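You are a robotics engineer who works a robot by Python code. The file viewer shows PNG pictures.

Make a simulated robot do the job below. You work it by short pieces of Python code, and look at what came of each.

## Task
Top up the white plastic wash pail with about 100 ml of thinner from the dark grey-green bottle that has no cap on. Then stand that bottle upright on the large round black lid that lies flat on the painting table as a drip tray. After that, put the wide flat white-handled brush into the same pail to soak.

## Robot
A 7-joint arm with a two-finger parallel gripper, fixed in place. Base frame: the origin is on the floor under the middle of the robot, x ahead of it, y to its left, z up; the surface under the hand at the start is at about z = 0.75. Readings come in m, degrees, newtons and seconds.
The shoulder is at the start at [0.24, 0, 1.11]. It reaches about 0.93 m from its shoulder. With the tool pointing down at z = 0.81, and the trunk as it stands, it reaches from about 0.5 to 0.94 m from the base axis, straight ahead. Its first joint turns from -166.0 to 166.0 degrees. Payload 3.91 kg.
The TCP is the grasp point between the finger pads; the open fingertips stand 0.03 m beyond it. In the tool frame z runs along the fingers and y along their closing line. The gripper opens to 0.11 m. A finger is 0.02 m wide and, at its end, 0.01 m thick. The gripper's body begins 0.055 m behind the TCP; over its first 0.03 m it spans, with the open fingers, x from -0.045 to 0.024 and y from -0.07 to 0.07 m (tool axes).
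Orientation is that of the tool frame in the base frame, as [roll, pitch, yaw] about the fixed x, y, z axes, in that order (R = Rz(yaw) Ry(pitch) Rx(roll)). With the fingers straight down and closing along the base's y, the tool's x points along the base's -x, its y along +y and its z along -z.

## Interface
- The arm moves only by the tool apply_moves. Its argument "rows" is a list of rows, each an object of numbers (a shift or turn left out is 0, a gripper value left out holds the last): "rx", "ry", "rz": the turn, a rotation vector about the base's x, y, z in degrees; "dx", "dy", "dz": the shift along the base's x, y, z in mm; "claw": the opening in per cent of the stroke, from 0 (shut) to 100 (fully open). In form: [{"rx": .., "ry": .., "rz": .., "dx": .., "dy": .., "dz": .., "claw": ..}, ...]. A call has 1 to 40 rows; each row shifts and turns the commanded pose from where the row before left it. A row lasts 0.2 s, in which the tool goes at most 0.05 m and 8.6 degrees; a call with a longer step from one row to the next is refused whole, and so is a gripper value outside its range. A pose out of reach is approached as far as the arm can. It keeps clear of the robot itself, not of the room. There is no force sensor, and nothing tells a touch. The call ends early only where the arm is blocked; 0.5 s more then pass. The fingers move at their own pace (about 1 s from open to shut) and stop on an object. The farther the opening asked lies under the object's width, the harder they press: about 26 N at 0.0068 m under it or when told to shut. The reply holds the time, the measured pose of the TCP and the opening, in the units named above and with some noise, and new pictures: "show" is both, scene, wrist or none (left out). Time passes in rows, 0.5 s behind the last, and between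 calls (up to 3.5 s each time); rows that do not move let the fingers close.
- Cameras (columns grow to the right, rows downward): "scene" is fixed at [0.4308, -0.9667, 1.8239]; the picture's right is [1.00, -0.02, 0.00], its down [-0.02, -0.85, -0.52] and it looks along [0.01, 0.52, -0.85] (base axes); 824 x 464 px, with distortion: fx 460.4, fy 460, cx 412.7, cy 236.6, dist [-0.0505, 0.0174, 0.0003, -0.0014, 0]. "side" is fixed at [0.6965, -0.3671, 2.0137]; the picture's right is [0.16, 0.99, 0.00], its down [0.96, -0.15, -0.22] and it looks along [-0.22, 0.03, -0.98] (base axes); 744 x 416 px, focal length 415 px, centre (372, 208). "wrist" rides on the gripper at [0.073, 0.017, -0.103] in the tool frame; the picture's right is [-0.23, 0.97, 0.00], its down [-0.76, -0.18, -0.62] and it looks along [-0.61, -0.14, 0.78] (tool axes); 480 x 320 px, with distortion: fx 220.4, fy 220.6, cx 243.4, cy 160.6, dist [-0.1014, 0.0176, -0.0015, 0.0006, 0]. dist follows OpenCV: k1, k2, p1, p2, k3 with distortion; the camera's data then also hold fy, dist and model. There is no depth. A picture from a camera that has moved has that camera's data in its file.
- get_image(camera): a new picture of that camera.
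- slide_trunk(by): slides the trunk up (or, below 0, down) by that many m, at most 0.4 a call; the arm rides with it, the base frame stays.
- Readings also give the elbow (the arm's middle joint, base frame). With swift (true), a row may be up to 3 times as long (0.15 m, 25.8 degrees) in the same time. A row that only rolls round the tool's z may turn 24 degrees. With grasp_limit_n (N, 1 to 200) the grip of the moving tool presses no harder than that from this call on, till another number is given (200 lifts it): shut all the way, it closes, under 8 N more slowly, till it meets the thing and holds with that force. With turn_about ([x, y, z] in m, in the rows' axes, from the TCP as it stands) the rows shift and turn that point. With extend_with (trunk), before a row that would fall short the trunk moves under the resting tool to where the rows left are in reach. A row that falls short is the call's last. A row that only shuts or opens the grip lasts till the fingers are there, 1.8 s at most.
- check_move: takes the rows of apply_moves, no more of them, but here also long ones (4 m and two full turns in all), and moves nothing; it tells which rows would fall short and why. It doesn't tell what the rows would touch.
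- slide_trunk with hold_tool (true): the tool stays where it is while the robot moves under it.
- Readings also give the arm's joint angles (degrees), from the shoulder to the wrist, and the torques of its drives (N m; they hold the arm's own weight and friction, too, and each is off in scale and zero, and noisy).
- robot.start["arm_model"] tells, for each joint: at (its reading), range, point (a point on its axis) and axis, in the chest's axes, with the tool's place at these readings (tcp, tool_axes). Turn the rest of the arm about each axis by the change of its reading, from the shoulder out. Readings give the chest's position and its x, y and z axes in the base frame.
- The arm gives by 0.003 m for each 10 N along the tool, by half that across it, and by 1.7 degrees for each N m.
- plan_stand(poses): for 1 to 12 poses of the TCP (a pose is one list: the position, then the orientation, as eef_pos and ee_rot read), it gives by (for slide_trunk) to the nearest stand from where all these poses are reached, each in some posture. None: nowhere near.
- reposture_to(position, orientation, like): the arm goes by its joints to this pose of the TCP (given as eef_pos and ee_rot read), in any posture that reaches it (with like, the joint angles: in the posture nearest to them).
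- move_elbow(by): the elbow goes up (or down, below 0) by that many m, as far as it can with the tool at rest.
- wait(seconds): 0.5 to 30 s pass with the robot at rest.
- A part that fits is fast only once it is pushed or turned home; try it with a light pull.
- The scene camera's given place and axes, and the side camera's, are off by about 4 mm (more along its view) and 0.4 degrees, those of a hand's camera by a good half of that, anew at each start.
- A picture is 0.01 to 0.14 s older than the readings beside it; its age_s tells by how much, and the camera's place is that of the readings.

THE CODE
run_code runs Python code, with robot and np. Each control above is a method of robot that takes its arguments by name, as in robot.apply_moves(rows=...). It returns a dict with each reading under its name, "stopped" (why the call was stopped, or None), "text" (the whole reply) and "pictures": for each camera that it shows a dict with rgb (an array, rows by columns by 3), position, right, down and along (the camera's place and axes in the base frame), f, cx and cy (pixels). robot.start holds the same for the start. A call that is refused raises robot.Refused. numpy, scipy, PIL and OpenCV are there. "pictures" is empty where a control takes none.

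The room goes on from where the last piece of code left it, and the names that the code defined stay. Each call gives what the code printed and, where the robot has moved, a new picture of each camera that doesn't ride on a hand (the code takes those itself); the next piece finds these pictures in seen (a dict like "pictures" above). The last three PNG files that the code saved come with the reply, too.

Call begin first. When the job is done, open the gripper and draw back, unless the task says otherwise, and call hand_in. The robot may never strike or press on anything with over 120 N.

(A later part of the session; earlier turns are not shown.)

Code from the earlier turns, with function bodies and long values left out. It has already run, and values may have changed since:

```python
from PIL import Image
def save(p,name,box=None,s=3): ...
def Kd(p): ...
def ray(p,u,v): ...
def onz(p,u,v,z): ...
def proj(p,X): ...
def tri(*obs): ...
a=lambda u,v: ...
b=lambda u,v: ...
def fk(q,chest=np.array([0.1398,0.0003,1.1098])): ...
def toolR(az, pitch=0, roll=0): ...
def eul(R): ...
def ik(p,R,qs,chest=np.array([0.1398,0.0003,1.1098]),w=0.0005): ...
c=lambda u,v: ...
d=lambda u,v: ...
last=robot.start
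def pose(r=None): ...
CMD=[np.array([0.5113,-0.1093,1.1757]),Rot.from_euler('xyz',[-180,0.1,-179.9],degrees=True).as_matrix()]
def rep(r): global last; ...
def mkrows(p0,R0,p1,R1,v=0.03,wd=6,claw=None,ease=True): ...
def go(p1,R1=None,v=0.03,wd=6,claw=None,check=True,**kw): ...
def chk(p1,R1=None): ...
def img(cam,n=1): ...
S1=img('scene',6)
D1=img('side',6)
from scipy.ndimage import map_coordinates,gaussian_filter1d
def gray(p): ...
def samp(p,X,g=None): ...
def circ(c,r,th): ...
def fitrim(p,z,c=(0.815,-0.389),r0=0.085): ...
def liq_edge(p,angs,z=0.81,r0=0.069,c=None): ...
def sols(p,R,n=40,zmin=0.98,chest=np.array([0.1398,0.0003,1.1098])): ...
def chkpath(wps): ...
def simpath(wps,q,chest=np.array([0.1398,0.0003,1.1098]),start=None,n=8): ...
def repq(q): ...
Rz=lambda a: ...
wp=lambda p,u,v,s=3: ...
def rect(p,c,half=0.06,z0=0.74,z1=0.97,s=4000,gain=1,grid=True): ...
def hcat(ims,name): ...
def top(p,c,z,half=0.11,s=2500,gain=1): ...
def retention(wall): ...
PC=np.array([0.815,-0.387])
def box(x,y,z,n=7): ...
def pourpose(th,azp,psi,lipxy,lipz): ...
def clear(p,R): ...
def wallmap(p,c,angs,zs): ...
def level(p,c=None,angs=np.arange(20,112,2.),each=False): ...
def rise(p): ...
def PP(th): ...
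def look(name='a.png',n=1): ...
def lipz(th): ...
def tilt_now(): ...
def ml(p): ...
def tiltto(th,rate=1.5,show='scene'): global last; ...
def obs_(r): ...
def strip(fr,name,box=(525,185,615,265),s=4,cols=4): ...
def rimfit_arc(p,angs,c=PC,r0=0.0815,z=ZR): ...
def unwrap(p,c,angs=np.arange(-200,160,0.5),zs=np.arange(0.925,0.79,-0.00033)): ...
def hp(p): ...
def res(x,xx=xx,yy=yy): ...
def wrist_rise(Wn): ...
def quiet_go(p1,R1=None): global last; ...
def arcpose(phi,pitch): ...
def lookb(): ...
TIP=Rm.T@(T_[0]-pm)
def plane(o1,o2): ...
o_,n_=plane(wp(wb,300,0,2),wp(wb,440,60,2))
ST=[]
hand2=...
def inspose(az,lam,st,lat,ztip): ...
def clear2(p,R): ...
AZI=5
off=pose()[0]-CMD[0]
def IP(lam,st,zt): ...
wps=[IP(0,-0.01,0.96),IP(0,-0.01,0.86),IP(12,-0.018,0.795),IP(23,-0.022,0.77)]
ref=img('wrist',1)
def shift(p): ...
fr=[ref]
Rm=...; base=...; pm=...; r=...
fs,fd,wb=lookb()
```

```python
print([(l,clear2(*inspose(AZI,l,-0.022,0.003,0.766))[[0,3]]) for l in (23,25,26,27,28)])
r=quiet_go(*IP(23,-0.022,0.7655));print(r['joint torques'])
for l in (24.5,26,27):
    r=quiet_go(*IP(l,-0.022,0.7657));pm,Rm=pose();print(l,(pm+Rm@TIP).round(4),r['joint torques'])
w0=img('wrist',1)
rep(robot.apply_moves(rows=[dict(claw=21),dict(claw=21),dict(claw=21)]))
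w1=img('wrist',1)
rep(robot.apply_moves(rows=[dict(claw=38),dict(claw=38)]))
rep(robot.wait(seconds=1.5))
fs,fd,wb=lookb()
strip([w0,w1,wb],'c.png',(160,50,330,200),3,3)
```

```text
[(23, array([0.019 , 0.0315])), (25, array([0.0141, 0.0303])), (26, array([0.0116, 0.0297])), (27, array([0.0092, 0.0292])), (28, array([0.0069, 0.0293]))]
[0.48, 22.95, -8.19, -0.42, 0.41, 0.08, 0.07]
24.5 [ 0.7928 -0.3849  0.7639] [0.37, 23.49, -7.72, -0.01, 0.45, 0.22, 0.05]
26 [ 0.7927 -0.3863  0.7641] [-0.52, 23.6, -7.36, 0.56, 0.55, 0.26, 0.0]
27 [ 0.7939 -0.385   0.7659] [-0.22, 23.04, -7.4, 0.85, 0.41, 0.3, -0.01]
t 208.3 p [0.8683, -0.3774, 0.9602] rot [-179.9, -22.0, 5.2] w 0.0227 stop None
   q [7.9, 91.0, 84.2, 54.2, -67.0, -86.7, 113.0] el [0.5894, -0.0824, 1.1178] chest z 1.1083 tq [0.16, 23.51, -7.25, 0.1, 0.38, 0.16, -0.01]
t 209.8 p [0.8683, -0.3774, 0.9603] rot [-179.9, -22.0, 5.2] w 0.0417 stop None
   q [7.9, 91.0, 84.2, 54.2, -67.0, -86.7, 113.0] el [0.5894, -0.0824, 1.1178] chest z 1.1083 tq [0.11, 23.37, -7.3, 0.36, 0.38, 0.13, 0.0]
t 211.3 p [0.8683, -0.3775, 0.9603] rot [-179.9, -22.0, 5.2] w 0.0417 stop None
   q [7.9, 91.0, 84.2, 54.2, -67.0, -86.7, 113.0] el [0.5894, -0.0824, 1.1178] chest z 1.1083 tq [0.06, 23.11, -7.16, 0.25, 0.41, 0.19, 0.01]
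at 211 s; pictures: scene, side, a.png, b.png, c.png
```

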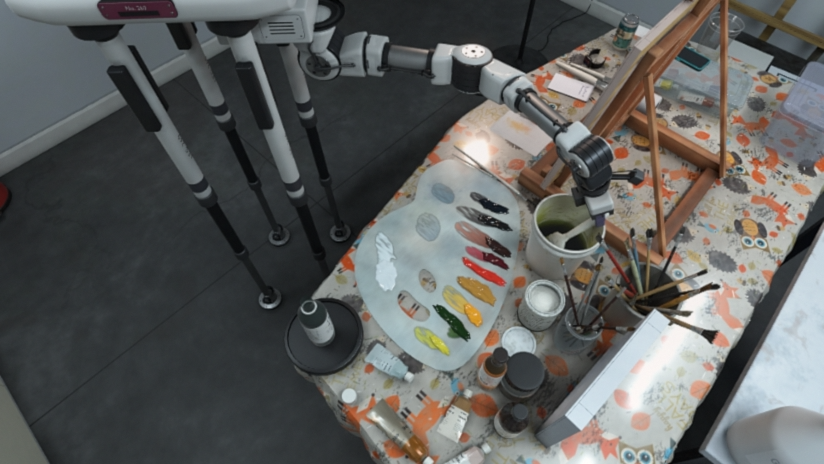

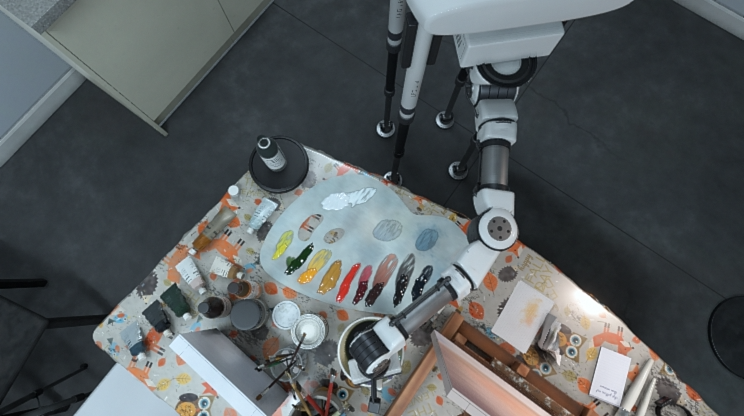

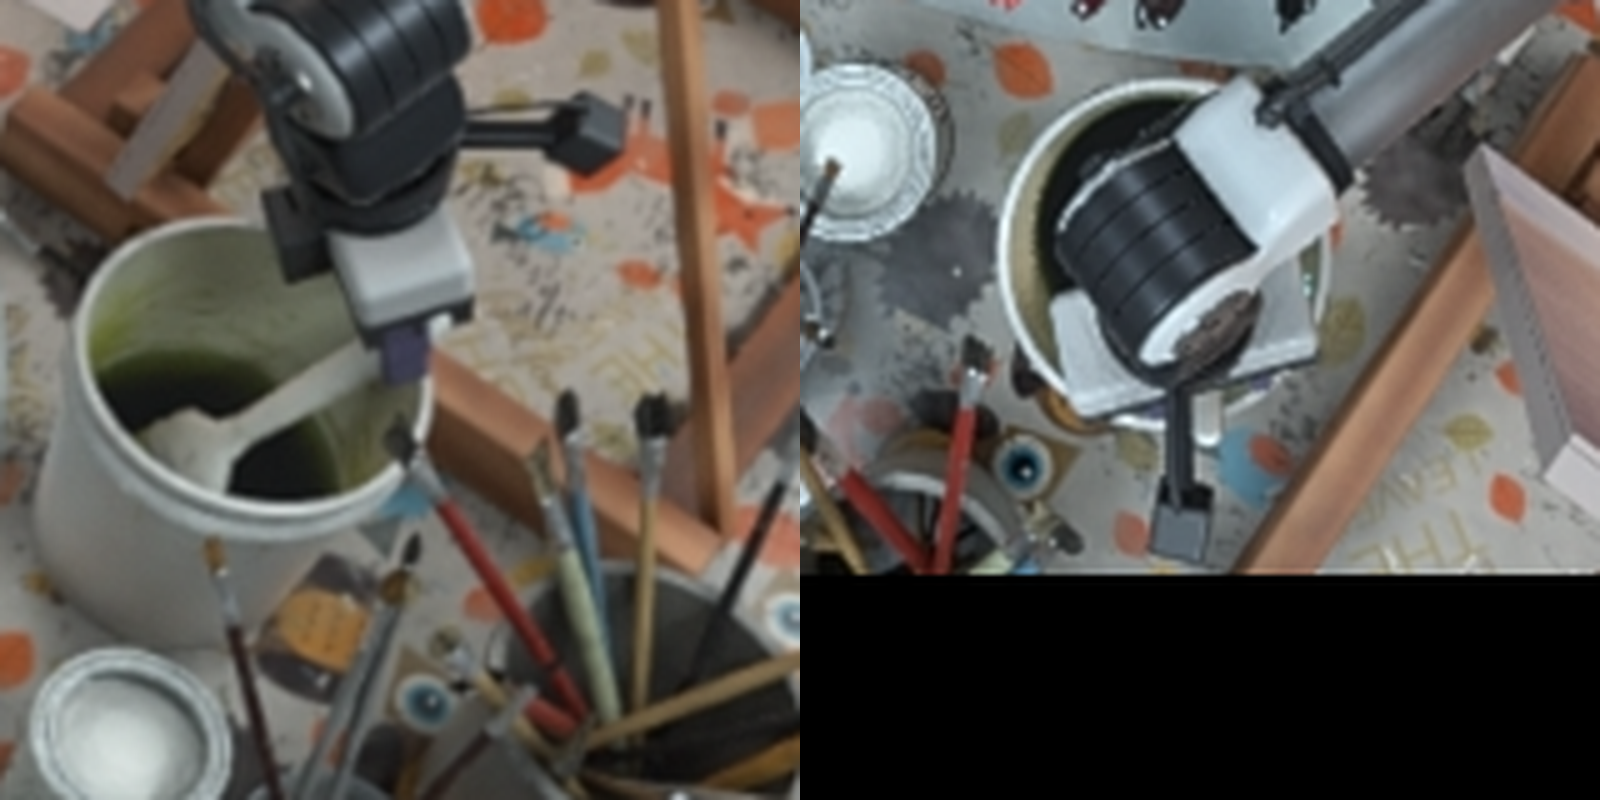

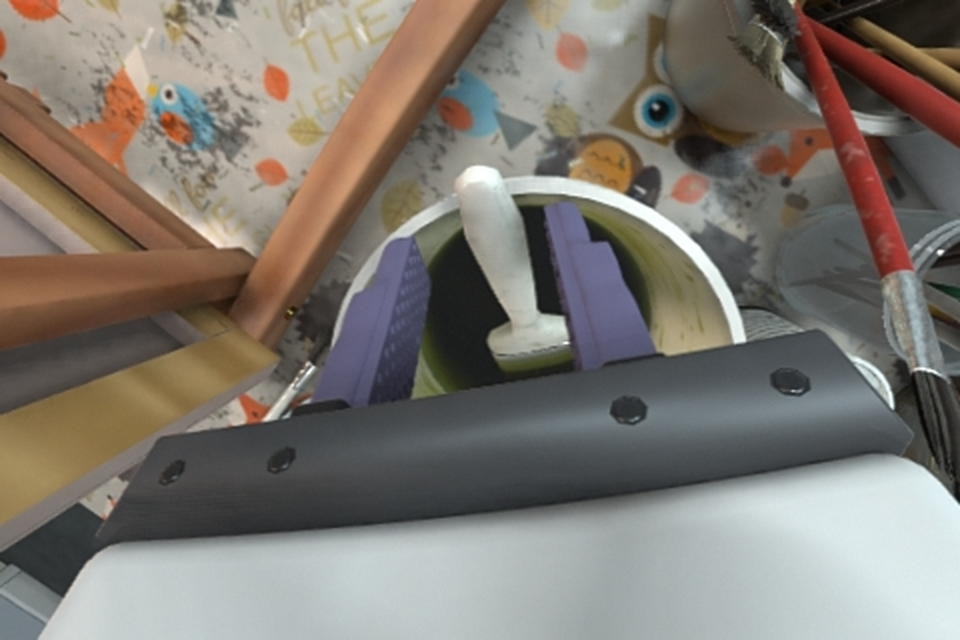

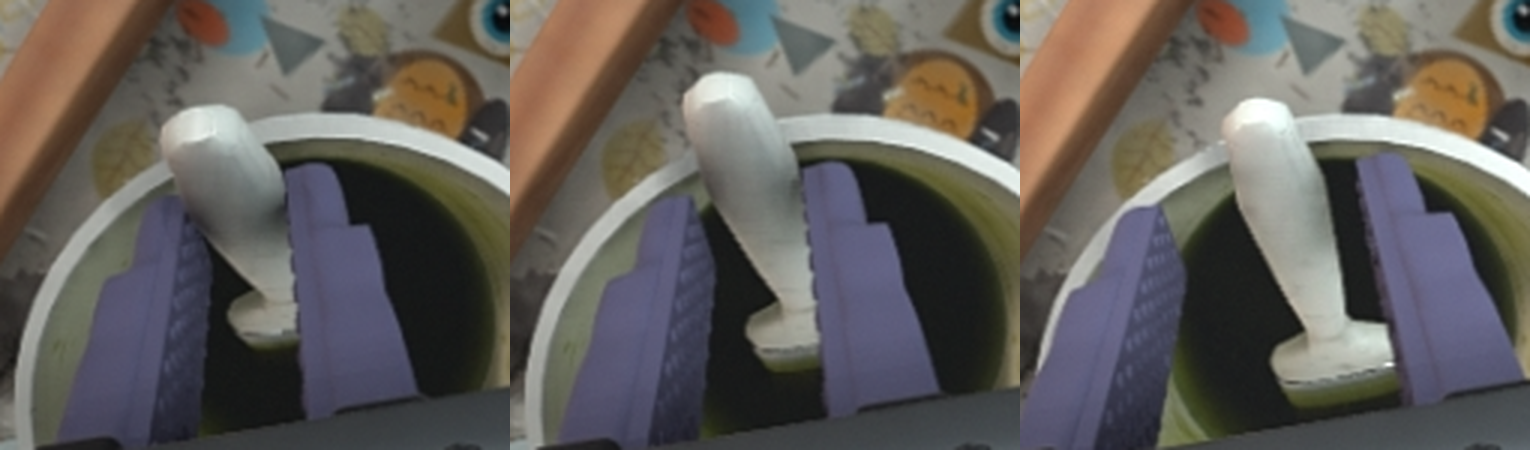

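```python
go(CMD[0]-CMD[1][:,2]*0.10,v=0.015)
wps=[([0.74,-0.385,1.10],toolR(0,50)),([0.62,-0.33,1.13],toolR(-15,50))]
r=chkpath(wps)
go(*wps[0],v=0.02,wd=4,claw=100)
F1=img('wrist',2);save(F1,'c.png',None,2.5)
go(*wps[1],v=0.02,wd=4)
rep(robot.wait(seconds=3))
SF=img('scene',3);DF=img('side',3)
save(SF,'a.png',(270,100,740,464),3)
def diff(p,q):
    A,B=p['avg'],q['avg'];B=B*A.mean()/B.mean()
    return np.clip(np.abs(A-B)*3,0,255).astype(np.uint8)
o=Image.new('RGB',(824,880));o.paste(Image.fromarray(diff(S1,SF)),(0,0));o.paste(Image.fromarray(diff(D1,DF)),(0,464));o.resize((1236,1320)).save('b.png')
```

```text
t 213.6 p [0.8307, -0.3803, 1.0535] rot [-179.9, -22.0, 5.2] w 0.0417 stop None
   q [6.6, 97.6, 79.9, 60.5, -70.5, -95.5, 110.1] el [0.5903, -0.0741, 1.1621] chest z 1.1092 tq [0.57, 22.23, -7.56, -0.53, 0.36, 0.09, 0.06]
!! off (np.float64(0.004163374829994397), np.float64(0.3239127341842461)) time: 213.6
eef_pos: [0.8307, -0.3803, 1.0535]
ee_rot: [-179.9, -22.0, 5.2]
width: 0.0417
joint angles: [6.6, 97.6, 79.9, 60.5, -70.5, -95.5, 110.1]
joint torques: [0.57, 22.23, -7.56, -0.53, 0.36, 0.09, 0.06]
elbow: [0.5903, -0.0741, 1.1621]
joints allow a turn about the tool's z of: [60.0, -300.0]
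trunk travel left (down, up): [-0.622, 0.061]
chest position: [0.1399, 0.0009, 1.1092]
chest axes: [[1.0, 0.0, 0.0001], [0.0, 1.0, -0.0001], [-0.0001, 0.0001, 1.0]]
every row is in reach
t 215.9 p [0.7374, -0.3834, 1.1039] rot [179.8, -40.4, 0.2] w 0.1098 stop None
   q [-1.2, 103.8, 80.4, 91.9, -63.4, -98.5, 93.3] el [0.591, -0.0272, 1.1964] chest z 1.1045 tq [0.34, 17.72, -9.11, -1.57, 0.64, -0.04, -0.01]
!! off (np.float64(0.004952776998815891), np.float64(0.4340079855249533)) time: 215.9
eef_pos: [0.7374, -0.3834, 1.1039]
ee_rot: [179.8, -40.4, 0.2]
width: 0.1098
joint angles: [-1.2, 103.8, 80.4, 91.9, -63.4, -98.5, 93.3]
joint torques: [0.34, 17.72, -9.11, -1.57, 0.64, -0.04, -0.01]
elbow: [0.591, -0.0272, 1.1964]
joints allow a turn about the tool's z of: [80.0, -280.0]
trunk travel left (down, up): [-0.622, 0.061]
chest position: [0.14, -0.0008, 1.1045]
chest axes: [[1.0, 0.0, -0.0001], [0.0, 1.0, 0.0], [0.0001, 0.0, 1.0]]
t 218.3 p [0.6169, -0.328, 1.1335] rot [179.6, -40.1, -14.5] w 0.1098 stop None
   q [-13.2, 104.7, 68.9, 118.8, -72.5, -101.6, 92.3] el [0.5836, 0.0478, 1.2106] chest z 1.1053 tq [0.61, 13.23, -8.02, -3.1, 0.67, 0.01, 0.07]
!! off (np.float64(0.005085272854036484), np.float64(0.4032578856988121)) time: 218.3
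eef_pos: [0.6169, -0.328, 1.1335]
ee_rot: [179.6, -40.1, -14.5]
width: 0.1098
joint angles: [-13.2, 104.7, 68.9, 118.8, -72.5, -101.6, 92.3]
joint torques: [0.61, 13.23, -8.02, -3.1, 0.67, 0.01, 0.07]
elbow: [0.5836, 0.0478, 1.2106]
joints allow a turn about the tool's z of: [80.0, -270.0]
trunk travel left (down, up): [-0.622, 0.061]
chest position: [0.1397, 0.0005, 1.1053]
chest axes: [[1.0, 0.0, 0.0001], [0.0, 1.0, -0.0002], [-0.0001, 0.0002, 1.0]]
t 221.3 p [0.6172, -0.3283, 1.1331] rot [179.9, -40.0, -14.6] w 0.1098 stop None
   q [-13.1, 104.7, 69.0, 118.7, -72.5, -101.6, 92.3] el [0.5829, 0.0461, 1.2089] chest z 1.1053 tq [-0.03, 13.86, -8.27, -2.99, 0.71, 0.02, 0.03]
at 221 s; pictures: scene, side, c.png, a.png, b.png
```

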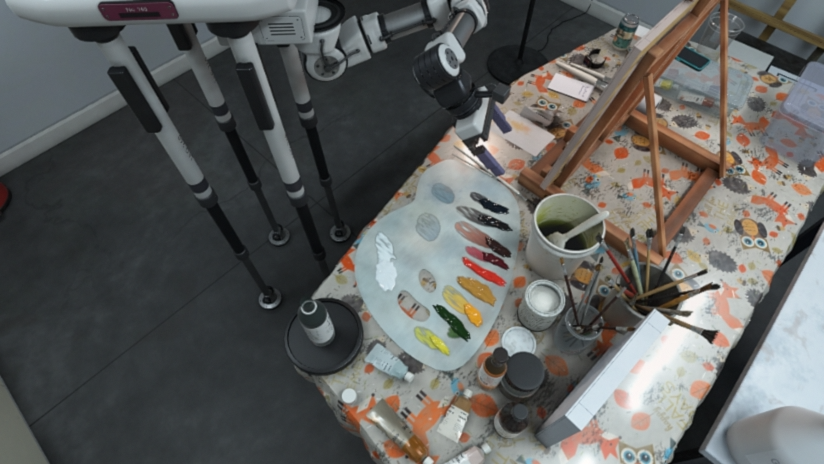

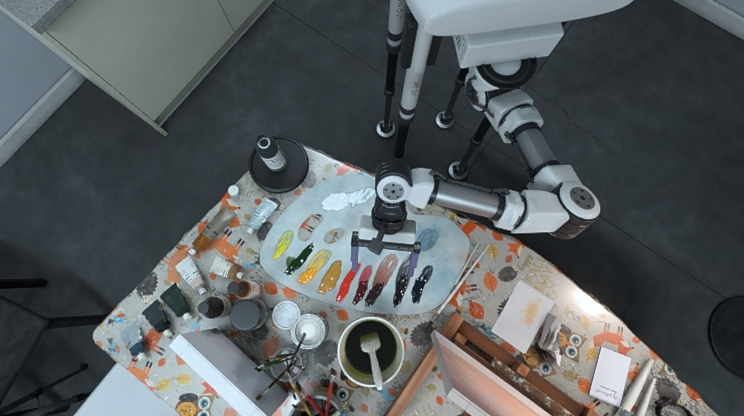

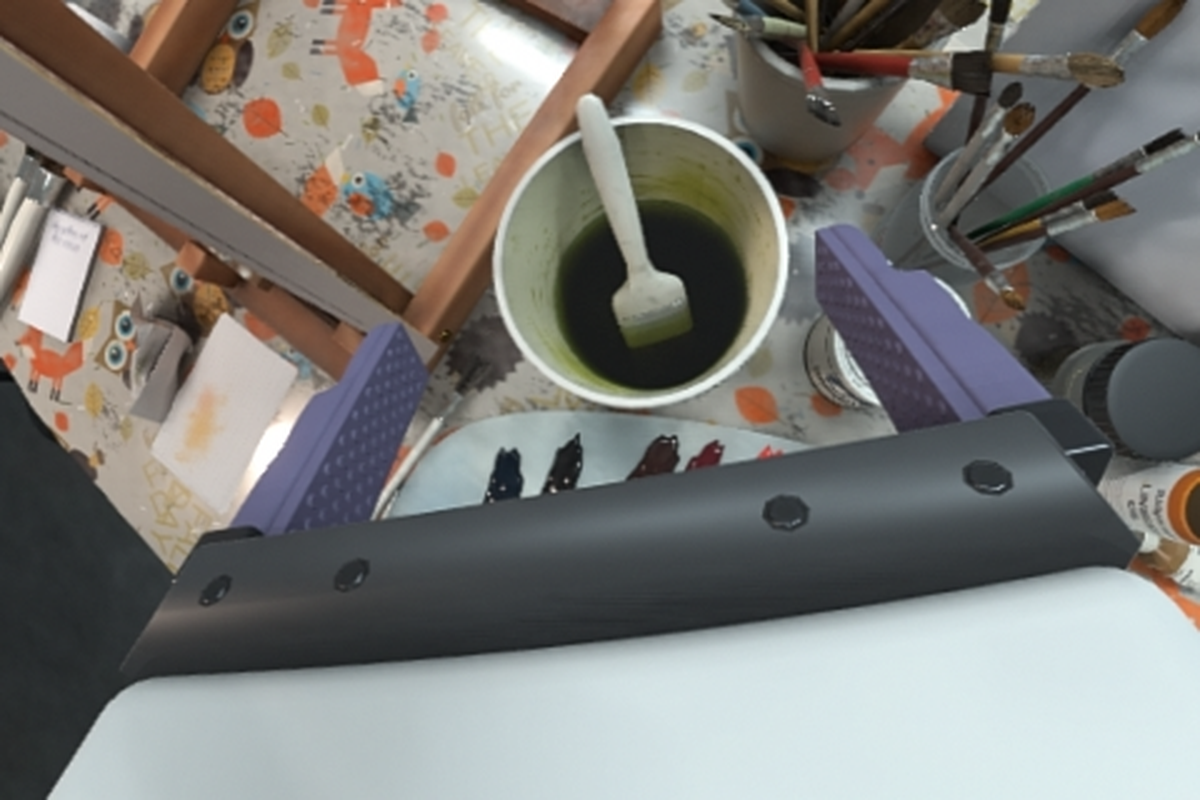

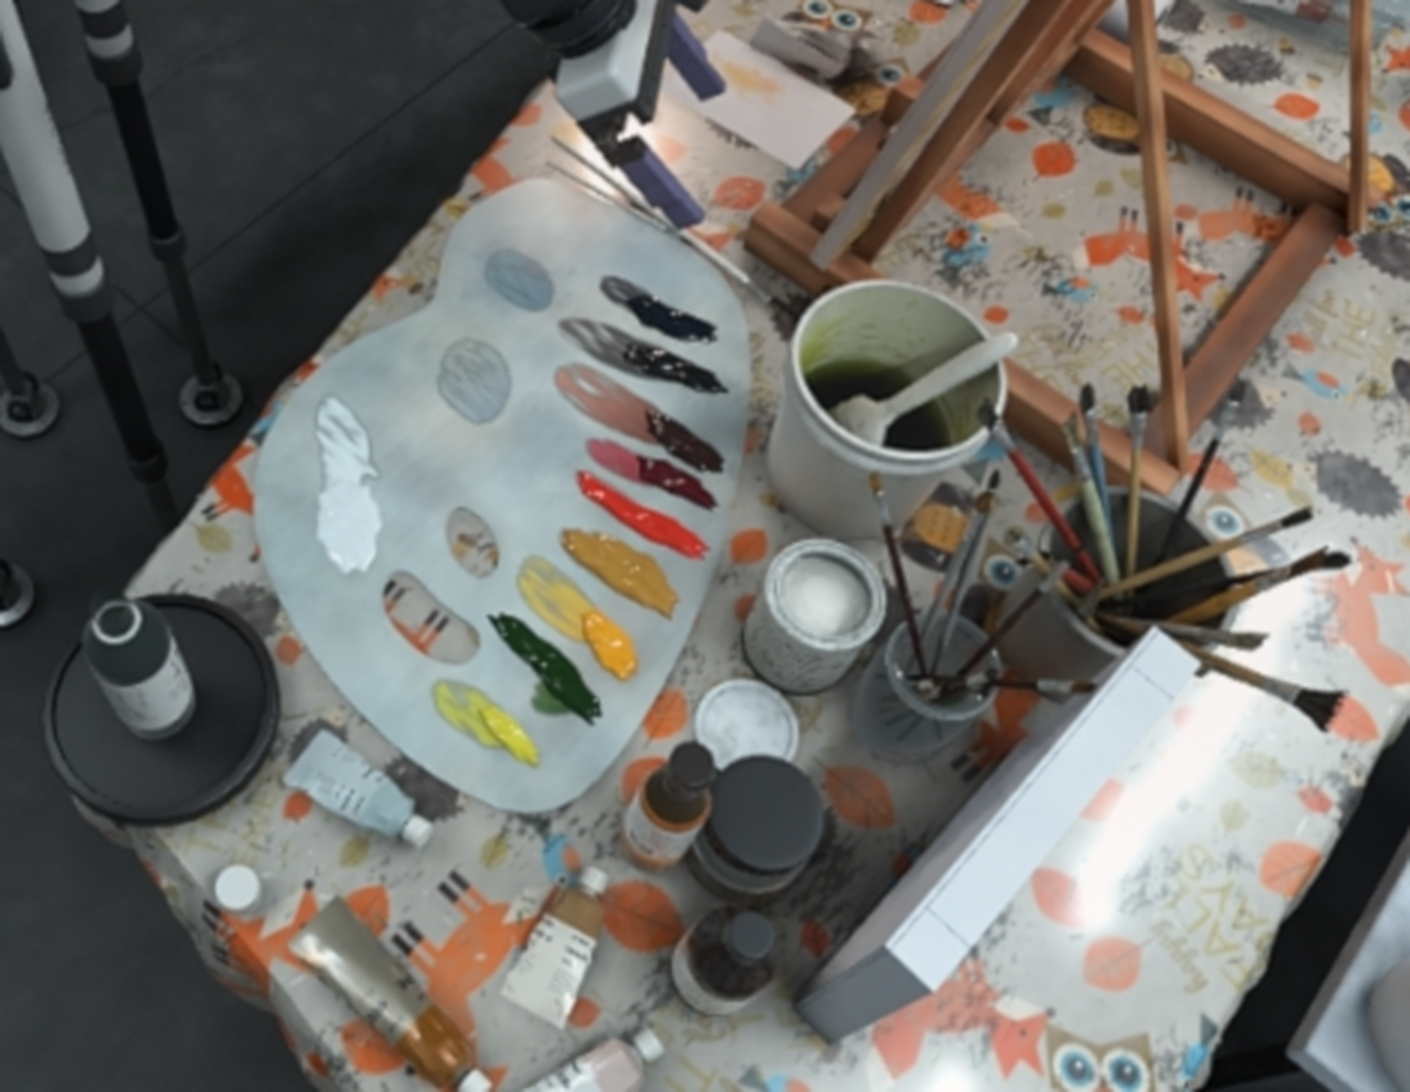

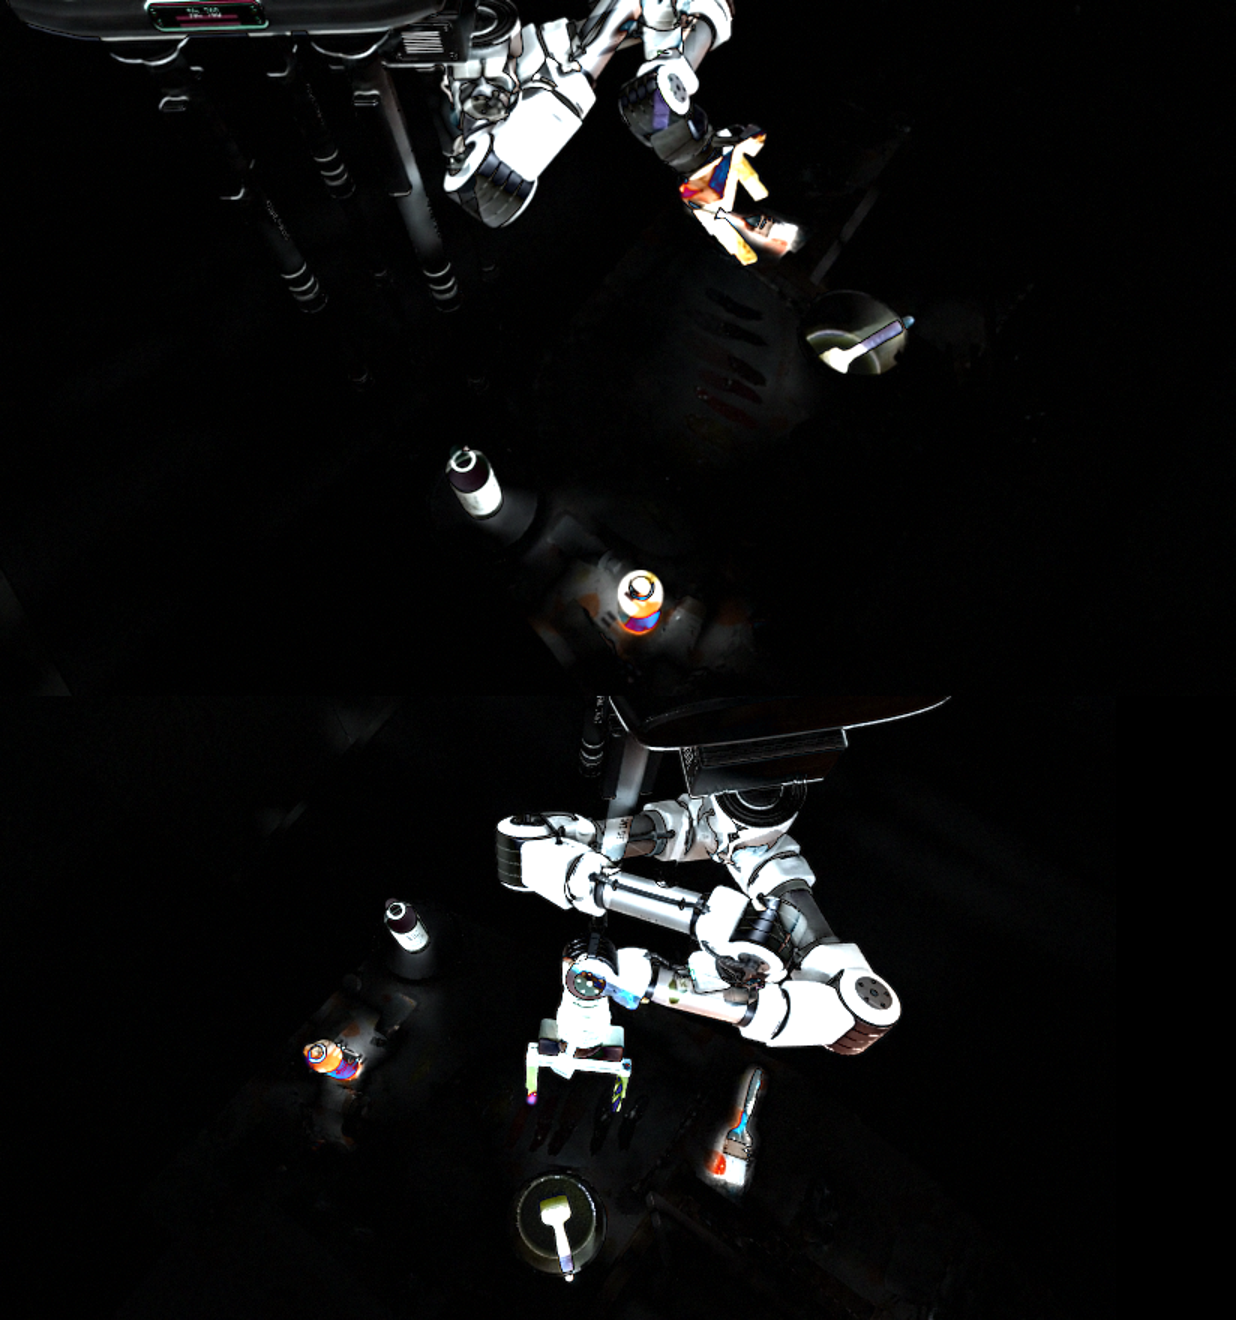

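Request:
hand_in()

```text
Handed in.
```

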